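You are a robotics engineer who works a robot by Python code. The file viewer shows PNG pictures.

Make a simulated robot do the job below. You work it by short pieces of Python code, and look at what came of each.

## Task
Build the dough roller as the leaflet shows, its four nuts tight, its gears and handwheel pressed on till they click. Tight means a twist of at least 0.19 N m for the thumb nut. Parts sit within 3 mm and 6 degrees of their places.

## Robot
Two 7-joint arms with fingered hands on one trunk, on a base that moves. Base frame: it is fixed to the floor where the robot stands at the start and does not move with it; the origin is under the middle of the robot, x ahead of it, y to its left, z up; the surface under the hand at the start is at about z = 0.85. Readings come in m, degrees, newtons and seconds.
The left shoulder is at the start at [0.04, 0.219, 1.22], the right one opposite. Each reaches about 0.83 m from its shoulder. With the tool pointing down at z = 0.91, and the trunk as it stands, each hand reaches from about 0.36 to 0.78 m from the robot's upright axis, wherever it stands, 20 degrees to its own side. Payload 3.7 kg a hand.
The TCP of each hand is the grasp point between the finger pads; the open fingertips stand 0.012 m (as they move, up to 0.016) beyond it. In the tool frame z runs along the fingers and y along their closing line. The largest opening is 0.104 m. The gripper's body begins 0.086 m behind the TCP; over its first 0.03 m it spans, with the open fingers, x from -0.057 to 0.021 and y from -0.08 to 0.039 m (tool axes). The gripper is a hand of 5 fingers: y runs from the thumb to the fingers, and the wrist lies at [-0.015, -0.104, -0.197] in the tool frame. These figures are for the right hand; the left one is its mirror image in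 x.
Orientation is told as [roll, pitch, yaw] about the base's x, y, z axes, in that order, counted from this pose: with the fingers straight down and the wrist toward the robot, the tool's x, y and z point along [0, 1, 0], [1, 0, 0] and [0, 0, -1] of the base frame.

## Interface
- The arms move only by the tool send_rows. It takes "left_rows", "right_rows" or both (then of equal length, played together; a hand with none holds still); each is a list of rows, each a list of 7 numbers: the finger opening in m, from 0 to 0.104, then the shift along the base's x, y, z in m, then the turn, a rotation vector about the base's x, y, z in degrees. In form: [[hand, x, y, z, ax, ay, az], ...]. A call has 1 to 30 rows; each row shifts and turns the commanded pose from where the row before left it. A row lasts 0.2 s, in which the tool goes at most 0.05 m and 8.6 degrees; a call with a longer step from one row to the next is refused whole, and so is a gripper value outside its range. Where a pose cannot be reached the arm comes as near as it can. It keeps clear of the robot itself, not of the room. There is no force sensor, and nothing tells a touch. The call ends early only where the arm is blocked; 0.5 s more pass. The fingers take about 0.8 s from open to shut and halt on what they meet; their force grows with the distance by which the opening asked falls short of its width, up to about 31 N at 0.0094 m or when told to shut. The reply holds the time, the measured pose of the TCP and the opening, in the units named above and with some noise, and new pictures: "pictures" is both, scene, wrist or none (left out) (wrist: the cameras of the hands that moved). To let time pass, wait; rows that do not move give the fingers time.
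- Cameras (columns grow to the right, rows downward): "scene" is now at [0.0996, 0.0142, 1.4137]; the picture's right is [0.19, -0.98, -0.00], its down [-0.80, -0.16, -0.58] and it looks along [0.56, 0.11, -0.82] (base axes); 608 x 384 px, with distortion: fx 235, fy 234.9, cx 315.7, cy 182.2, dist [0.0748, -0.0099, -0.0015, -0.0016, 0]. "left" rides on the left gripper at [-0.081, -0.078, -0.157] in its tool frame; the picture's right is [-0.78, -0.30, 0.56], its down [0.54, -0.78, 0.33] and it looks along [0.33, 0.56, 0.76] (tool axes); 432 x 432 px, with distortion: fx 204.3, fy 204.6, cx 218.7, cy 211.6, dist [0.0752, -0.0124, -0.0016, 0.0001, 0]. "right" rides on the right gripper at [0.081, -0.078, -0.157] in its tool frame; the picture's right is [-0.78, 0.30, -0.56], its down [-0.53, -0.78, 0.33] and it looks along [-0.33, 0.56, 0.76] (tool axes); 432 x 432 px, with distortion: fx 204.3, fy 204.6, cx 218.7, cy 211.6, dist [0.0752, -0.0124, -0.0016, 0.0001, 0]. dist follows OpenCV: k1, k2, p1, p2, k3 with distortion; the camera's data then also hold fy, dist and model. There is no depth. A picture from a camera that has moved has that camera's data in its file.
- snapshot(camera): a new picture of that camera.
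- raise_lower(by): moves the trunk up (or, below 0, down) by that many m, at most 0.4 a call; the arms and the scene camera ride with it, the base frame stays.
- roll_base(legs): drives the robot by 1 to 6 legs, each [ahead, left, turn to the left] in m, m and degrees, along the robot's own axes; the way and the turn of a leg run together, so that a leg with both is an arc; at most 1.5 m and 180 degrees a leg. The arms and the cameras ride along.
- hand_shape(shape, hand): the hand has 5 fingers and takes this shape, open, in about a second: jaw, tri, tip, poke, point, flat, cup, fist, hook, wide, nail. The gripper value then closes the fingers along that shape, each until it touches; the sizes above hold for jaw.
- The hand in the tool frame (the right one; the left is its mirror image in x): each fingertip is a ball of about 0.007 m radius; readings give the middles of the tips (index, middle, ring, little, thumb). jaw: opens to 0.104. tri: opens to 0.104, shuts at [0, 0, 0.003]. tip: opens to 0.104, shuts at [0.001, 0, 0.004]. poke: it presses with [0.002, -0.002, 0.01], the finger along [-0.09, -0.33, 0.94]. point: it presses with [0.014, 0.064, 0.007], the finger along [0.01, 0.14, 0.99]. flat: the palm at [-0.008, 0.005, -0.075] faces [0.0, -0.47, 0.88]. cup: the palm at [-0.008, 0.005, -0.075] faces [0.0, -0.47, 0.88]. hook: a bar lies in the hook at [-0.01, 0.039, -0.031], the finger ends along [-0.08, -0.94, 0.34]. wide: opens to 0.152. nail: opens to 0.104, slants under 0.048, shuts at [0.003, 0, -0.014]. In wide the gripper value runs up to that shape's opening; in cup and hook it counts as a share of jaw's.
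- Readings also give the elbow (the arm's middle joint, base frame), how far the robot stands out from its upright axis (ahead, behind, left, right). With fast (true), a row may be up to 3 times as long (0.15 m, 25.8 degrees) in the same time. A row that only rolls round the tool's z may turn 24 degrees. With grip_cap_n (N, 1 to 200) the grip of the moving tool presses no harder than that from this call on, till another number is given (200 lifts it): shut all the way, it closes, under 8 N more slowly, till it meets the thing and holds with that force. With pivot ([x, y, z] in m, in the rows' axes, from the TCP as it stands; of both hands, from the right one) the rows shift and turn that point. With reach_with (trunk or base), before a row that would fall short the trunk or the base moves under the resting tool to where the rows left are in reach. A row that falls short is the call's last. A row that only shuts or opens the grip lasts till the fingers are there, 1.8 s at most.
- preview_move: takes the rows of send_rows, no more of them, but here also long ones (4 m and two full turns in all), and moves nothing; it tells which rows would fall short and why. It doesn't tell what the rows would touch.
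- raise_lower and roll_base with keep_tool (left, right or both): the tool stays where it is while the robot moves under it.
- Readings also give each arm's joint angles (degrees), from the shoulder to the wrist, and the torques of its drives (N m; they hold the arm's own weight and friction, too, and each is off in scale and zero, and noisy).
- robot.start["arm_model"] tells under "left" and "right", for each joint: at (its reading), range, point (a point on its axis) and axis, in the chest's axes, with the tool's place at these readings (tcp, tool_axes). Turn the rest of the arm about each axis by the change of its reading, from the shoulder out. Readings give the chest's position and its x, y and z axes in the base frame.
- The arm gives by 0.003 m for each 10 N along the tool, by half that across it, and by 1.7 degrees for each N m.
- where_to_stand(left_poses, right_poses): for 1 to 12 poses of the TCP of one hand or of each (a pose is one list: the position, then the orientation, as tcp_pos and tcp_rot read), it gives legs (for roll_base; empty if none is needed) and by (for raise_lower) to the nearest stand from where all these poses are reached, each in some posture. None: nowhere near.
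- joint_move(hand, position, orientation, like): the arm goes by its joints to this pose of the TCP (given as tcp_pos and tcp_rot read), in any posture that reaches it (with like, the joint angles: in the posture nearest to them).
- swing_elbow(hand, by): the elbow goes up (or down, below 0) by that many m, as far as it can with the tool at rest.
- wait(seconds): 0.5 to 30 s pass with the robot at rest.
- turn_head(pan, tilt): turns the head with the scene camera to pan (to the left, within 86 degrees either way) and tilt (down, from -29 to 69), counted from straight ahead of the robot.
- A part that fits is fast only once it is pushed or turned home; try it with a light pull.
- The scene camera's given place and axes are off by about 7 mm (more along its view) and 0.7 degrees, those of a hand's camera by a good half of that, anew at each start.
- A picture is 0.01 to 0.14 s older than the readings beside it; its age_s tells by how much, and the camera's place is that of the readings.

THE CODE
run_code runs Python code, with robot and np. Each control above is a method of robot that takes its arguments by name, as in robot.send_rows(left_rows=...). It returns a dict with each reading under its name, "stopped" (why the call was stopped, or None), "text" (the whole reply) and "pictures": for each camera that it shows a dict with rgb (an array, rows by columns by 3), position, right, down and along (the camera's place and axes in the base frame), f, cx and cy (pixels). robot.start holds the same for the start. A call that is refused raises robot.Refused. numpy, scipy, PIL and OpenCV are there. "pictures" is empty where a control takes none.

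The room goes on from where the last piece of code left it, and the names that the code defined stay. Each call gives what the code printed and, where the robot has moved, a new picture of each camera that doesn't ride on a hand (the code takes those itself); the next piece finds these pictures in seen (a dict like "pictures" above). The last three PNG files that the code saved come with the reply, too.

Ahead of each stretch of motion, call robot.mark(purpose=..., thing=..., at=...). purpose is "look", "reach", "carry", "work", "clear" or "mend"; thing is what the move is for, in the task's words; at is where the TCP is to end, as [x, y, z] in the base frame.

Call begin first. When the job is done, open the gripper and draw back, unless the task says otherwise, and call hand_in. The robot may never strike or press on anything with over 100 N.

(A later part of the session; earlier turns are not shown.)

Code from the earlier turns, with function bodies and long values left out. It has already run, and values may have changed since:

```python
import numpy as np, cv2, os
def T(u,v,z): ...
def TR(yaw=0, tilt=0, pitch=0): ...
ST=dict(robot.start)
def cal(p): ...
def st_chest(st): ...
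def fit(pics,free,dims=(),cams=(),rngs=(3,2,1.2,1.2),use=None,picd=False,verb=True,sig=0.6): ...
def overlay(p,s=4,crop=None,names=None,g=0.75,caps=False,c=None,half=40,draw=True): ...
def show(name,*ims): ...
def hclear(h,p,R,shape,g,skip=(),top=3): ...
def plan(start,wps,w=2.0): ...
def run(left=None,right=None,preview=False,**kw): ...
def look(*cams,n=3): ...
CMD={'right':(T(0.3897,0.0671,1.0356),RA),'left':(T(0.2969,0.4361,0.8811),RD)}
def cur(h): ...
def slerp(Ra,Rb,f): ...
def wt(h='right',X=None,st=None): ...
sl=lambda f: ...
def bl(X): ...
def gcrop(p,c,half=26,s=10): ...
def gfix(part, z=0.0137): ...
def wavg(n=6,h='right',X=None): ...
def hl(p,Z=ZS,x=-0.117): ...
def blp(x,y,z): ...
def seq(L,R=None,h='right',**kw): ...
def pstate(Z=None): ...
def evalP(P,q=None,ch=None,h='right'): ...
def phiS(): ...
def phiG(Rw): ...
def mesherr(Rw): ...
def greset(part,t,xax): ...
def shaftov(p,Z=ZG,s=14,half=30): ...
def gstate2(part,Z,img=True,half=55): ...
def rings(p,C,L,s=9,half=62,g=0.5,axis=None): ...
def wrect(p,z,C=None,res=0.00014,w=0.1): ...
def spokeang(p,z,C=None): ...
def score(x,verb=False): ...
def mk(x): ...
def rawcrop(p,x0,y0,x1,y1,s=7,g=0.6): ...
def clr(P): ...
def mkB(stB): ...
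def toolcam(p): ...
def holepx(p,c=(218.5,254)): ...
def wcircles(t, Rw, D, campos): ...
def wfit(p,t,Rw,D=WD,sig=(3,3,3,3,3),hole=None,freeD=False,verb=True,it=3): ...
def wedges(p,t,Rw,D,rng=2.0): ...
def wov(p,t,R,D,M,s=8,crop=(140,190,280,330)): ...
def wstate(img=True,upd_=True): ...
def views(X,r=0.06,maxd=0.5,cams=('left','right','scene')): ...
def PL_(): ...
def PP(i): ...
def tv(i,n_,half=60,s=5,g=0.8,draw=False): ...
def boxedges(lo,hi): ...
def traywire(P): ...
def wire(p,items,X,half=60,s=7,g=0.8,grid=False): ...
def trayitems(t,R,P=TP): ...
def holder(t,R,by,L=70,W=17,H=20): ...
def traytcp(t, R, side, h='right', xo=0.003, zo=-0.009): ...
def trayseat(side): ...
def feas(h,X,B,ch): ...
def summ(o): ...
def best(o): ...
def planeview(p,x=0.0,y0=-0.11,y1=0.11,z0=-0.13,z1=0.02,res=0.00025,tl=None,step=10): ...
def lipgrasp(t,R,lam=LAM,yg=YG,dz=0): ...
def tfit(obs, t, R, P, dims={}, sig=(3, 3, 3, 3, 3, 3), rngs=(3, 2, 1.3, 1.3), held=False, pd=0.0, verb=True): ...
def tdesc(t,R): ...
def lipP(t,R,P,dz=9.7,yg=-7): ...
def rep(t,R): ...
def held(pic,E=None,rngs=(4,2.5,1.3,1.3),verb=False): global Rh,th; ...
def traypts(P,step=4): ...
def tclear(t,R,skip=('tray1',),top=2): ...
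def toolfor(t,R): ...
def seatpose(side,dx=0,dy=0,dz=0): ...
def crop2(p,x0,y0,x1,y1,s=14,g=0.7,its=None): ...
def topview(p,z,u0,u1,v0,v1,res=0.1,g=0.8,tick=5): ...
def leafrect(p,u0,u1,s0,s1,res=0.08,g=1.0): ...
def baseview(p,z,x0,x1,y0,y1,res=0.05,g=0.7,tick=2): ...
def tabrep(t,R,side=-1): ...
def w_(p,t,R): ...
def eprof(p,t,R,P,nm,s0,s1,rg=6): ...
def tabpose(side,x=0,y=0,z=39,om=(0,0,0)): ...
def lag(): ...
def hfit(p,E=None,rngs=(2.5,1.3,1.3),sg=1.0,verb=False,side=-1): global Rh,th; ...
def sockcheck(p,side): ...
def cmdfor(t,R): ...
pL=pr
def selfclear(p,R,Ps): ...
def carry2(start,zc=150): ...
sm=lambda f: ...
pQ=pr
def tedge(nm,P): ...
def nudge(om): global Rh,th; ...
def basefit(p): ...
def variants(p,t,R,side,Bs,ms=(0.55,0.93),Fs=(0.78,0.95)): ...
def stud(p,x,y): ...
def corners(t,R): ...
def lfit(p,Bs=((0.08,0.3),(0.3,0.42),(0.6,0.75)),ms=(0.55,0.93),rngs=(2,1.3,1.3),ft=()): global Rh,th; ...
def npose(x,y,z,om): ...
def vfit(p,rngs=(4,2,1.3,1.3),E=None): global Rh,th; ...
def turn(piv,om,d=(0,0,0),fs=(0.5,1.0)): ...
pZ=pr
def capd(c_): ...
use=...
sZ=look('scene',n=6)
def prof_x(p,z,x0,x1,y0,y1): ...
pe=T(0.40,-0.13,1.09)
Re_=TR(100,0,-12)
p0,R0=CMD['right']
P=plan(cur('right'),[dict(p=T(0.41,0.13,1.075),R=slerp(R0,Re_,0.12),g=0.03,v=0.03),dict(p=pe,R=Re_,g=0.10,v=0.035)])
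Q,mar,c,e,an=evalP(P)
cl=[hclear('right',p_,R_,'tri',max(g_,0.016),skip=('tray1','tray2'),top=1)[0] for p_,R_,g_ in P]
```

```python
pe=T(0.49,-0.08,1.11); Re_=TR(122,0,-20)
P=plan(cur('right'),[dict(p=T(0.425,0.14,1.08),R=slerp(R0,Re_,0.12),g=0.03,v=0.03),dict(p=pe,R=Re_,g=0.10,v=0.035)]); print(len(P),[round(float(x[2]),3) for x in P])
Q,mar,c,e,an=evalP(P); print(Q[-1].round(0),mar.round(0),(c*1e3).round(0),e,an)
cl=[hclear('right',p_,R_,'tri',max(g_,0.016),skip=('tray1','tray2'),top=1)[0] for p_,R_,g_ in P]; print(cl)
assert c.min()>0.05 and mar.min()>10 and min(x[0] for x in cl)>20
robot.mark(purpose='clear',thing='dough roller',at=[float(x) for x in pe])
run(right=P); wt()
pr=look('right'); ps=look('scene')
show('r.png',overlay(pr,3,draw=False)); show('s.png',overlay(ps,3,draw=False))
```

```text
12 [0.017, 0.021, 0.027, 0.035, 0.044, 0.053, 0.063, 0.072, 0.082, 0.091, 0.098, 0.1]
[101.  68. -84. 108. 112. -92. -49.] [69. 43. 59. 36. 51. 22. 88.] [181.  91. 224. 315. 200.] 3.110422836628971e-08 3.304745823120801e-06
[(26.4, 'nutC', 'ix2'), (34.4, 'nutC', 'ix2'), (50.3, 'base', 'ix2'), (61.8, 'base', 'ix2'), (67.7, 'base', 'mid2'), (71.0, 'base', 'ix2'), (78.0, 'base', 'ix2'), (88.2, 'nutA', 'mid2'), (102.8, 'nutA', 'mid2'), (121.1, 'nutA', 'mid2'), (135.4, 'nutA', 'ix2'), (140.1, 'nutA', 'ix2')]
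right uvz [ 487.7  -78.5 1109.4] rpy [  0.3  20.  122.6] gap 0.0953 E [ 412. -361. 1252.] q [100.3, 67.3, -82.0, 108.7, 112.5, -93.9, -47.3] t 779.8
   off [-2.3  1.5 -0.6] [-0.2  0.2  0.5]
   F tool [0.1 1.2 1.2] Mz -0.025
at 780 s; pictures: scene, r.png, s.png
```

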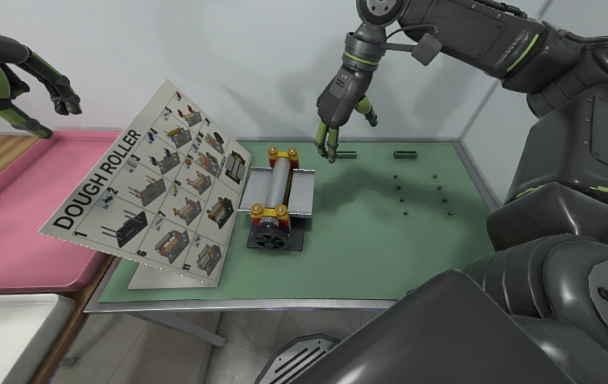

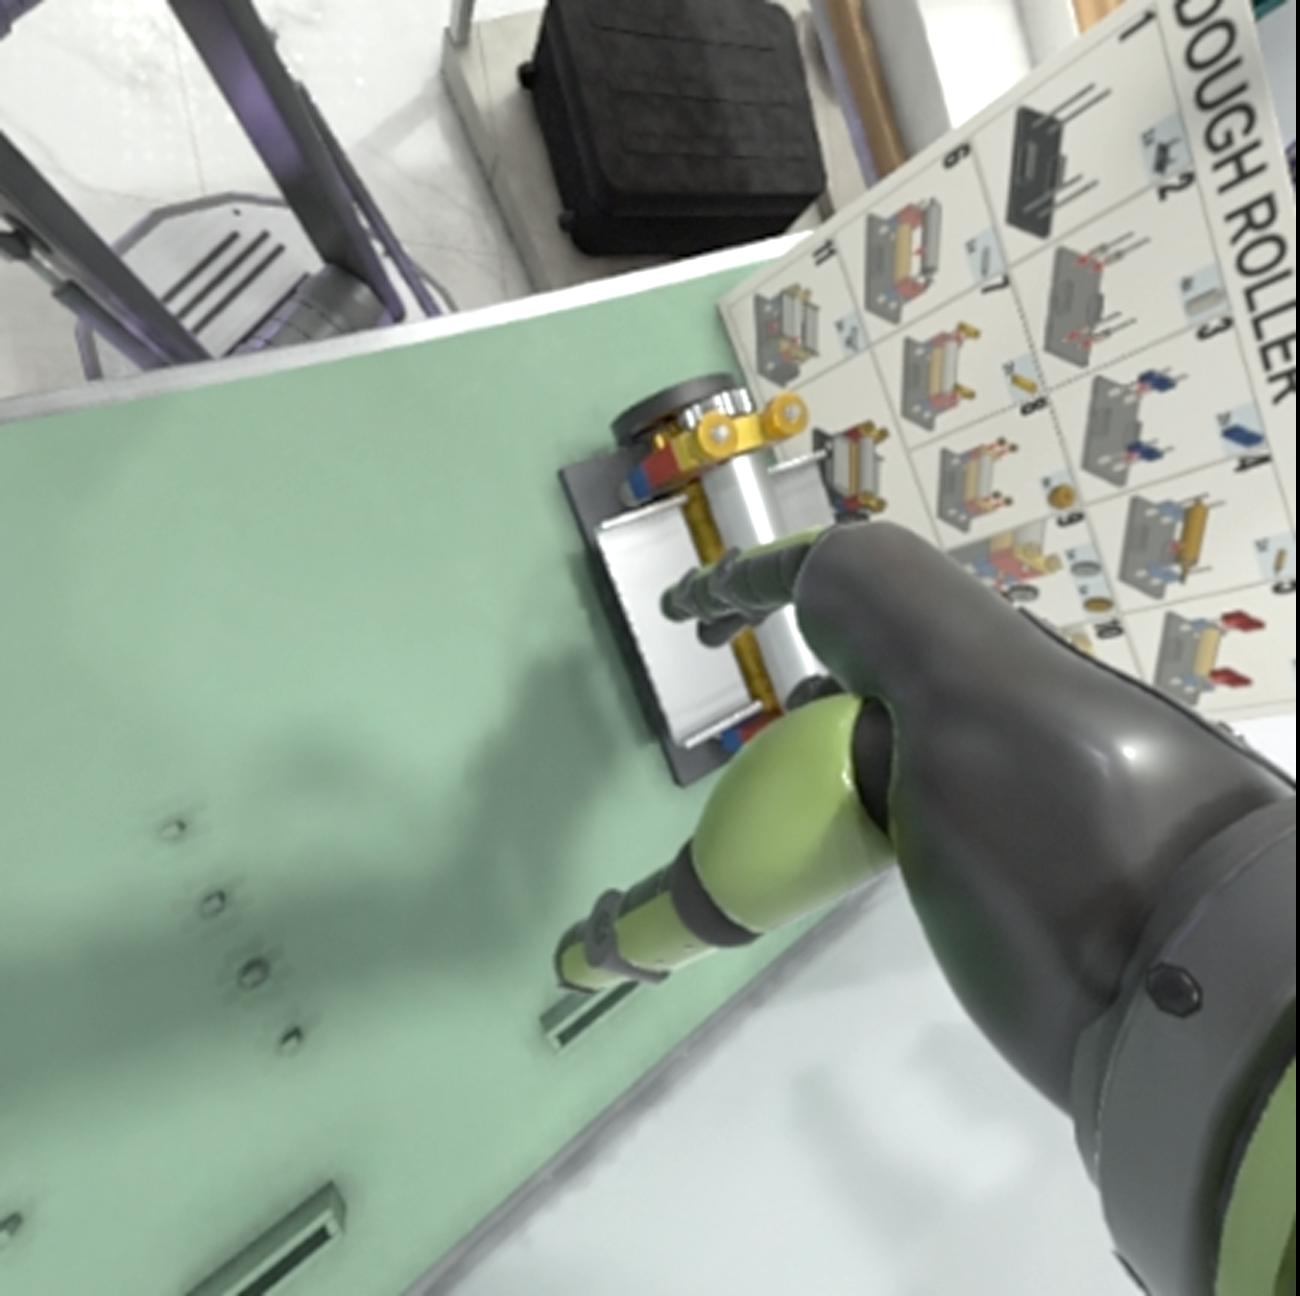

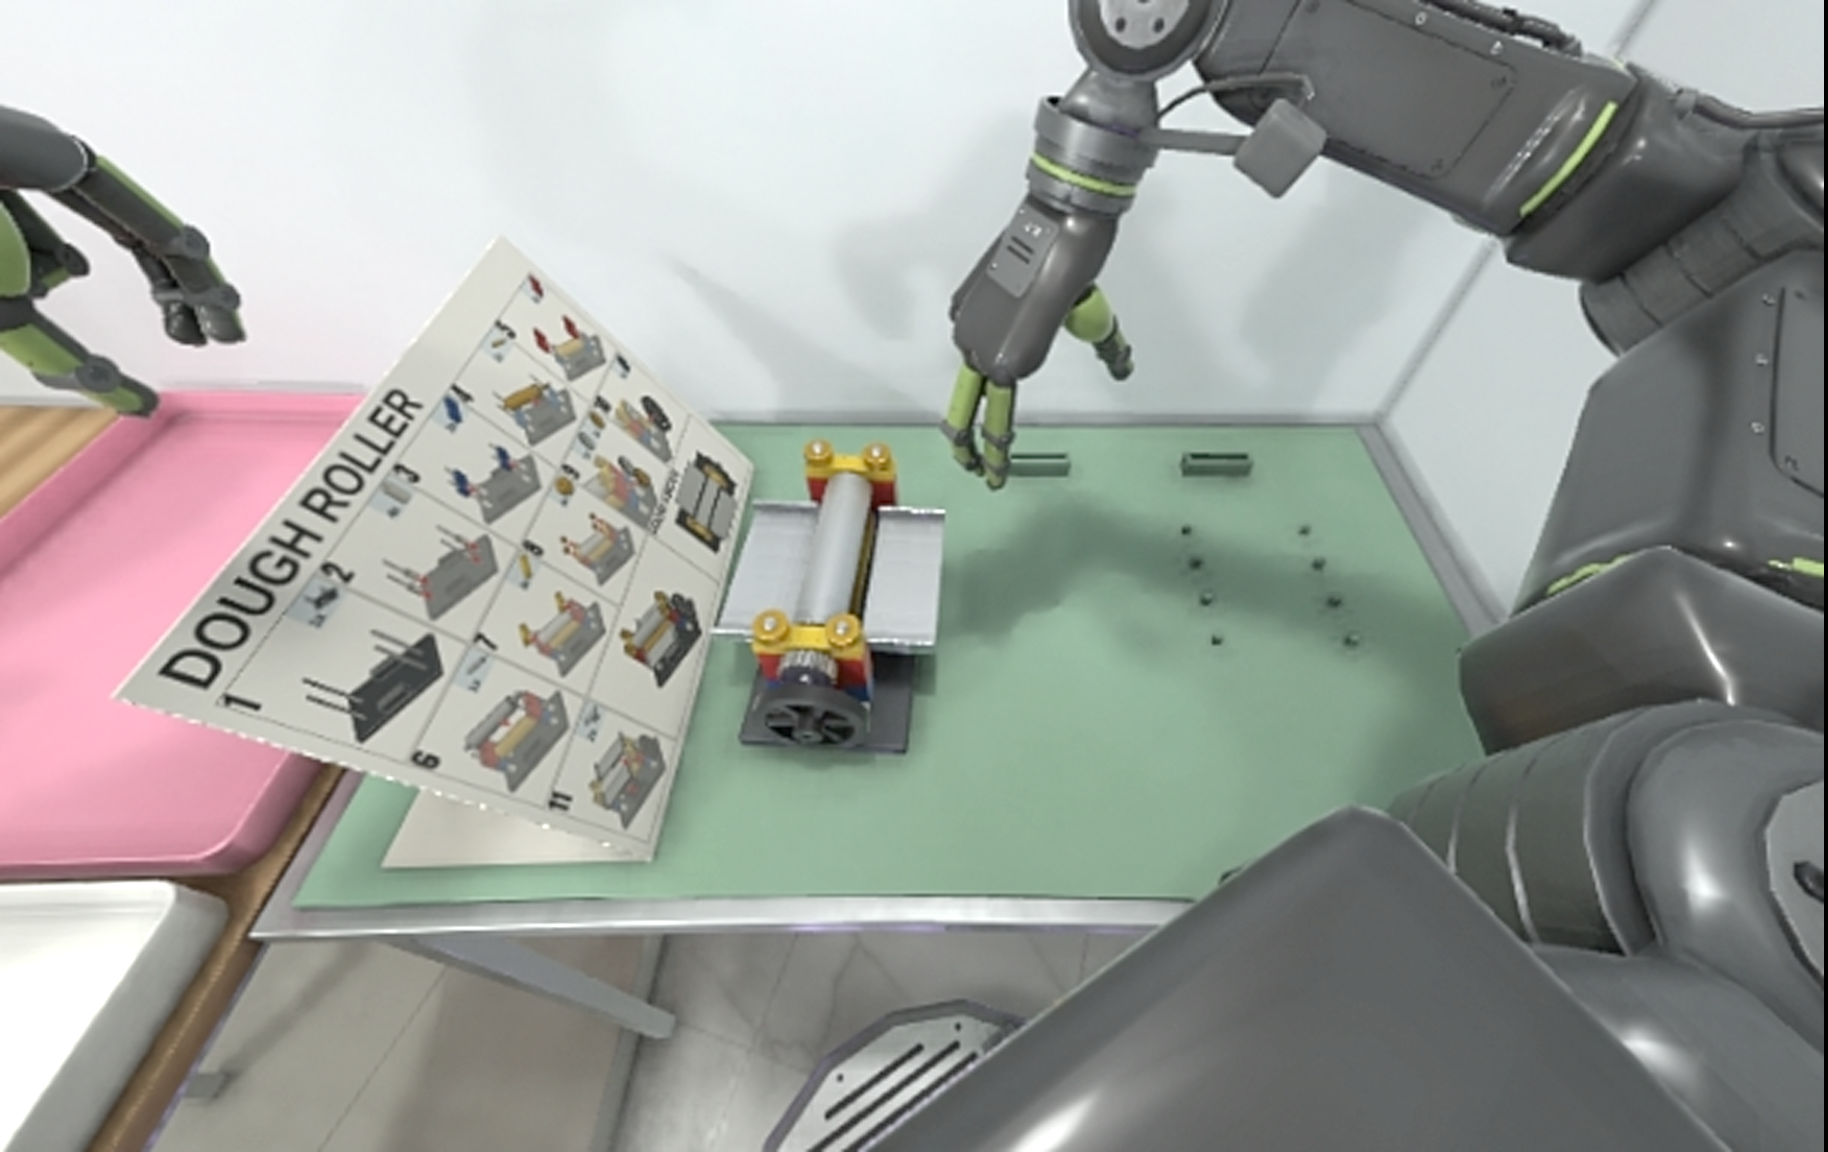

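```python
from PIL import Image
for cam in ("scene","right"):
    r = robot.snapshot(camera=cam)
    p = r["pictures"][cam]
    im = Image.fromarray(p["rgb"].astype('uint8'))
    im = im.resize((im.width*2, im.height*2), Image.LANCZOS)
    im.save(f"final_{cam}.png")
print(r["text"][:1500])
```

```text
taken
at 780 s; pictures: final_scene.png, final_right.png
```

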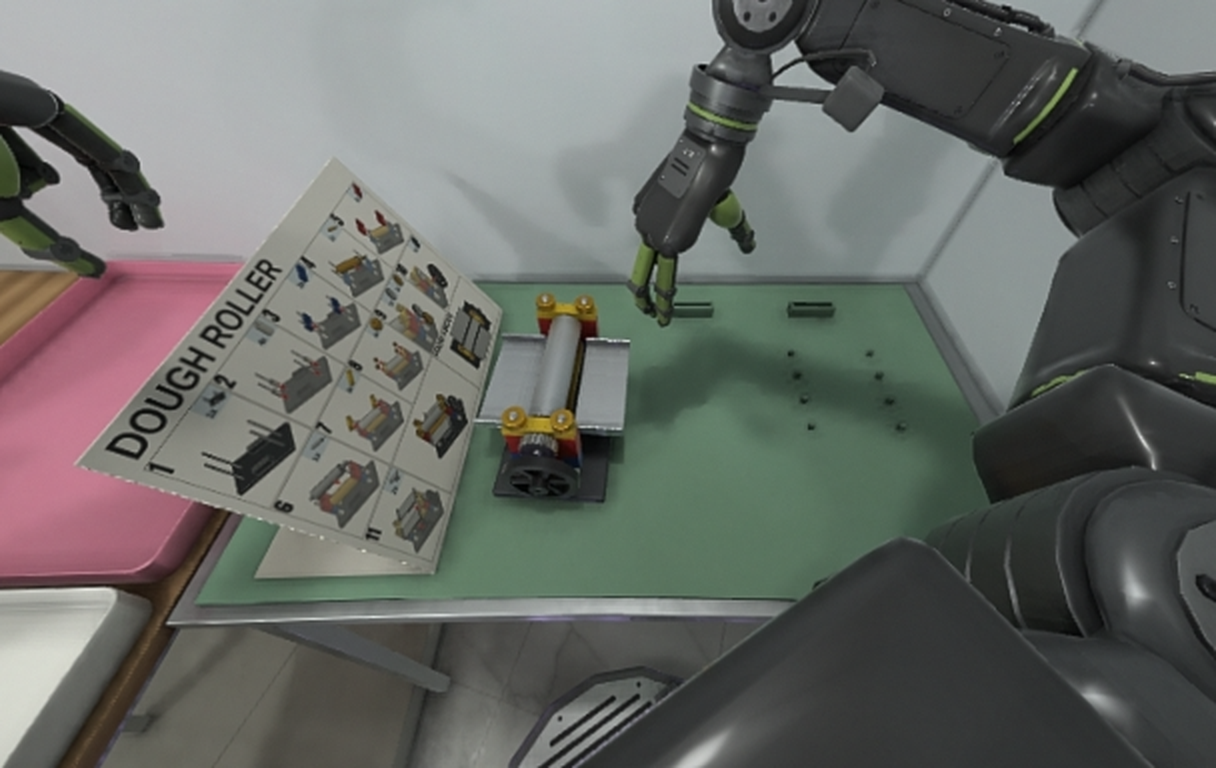

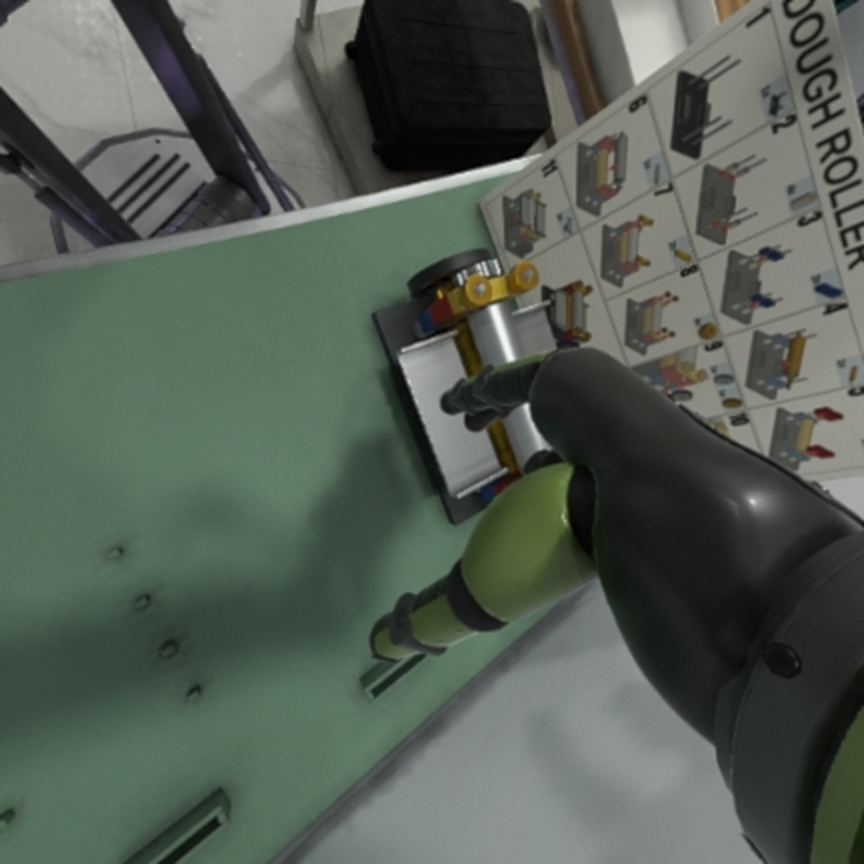

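Request:
hand_in()

```text
Handed in.
```

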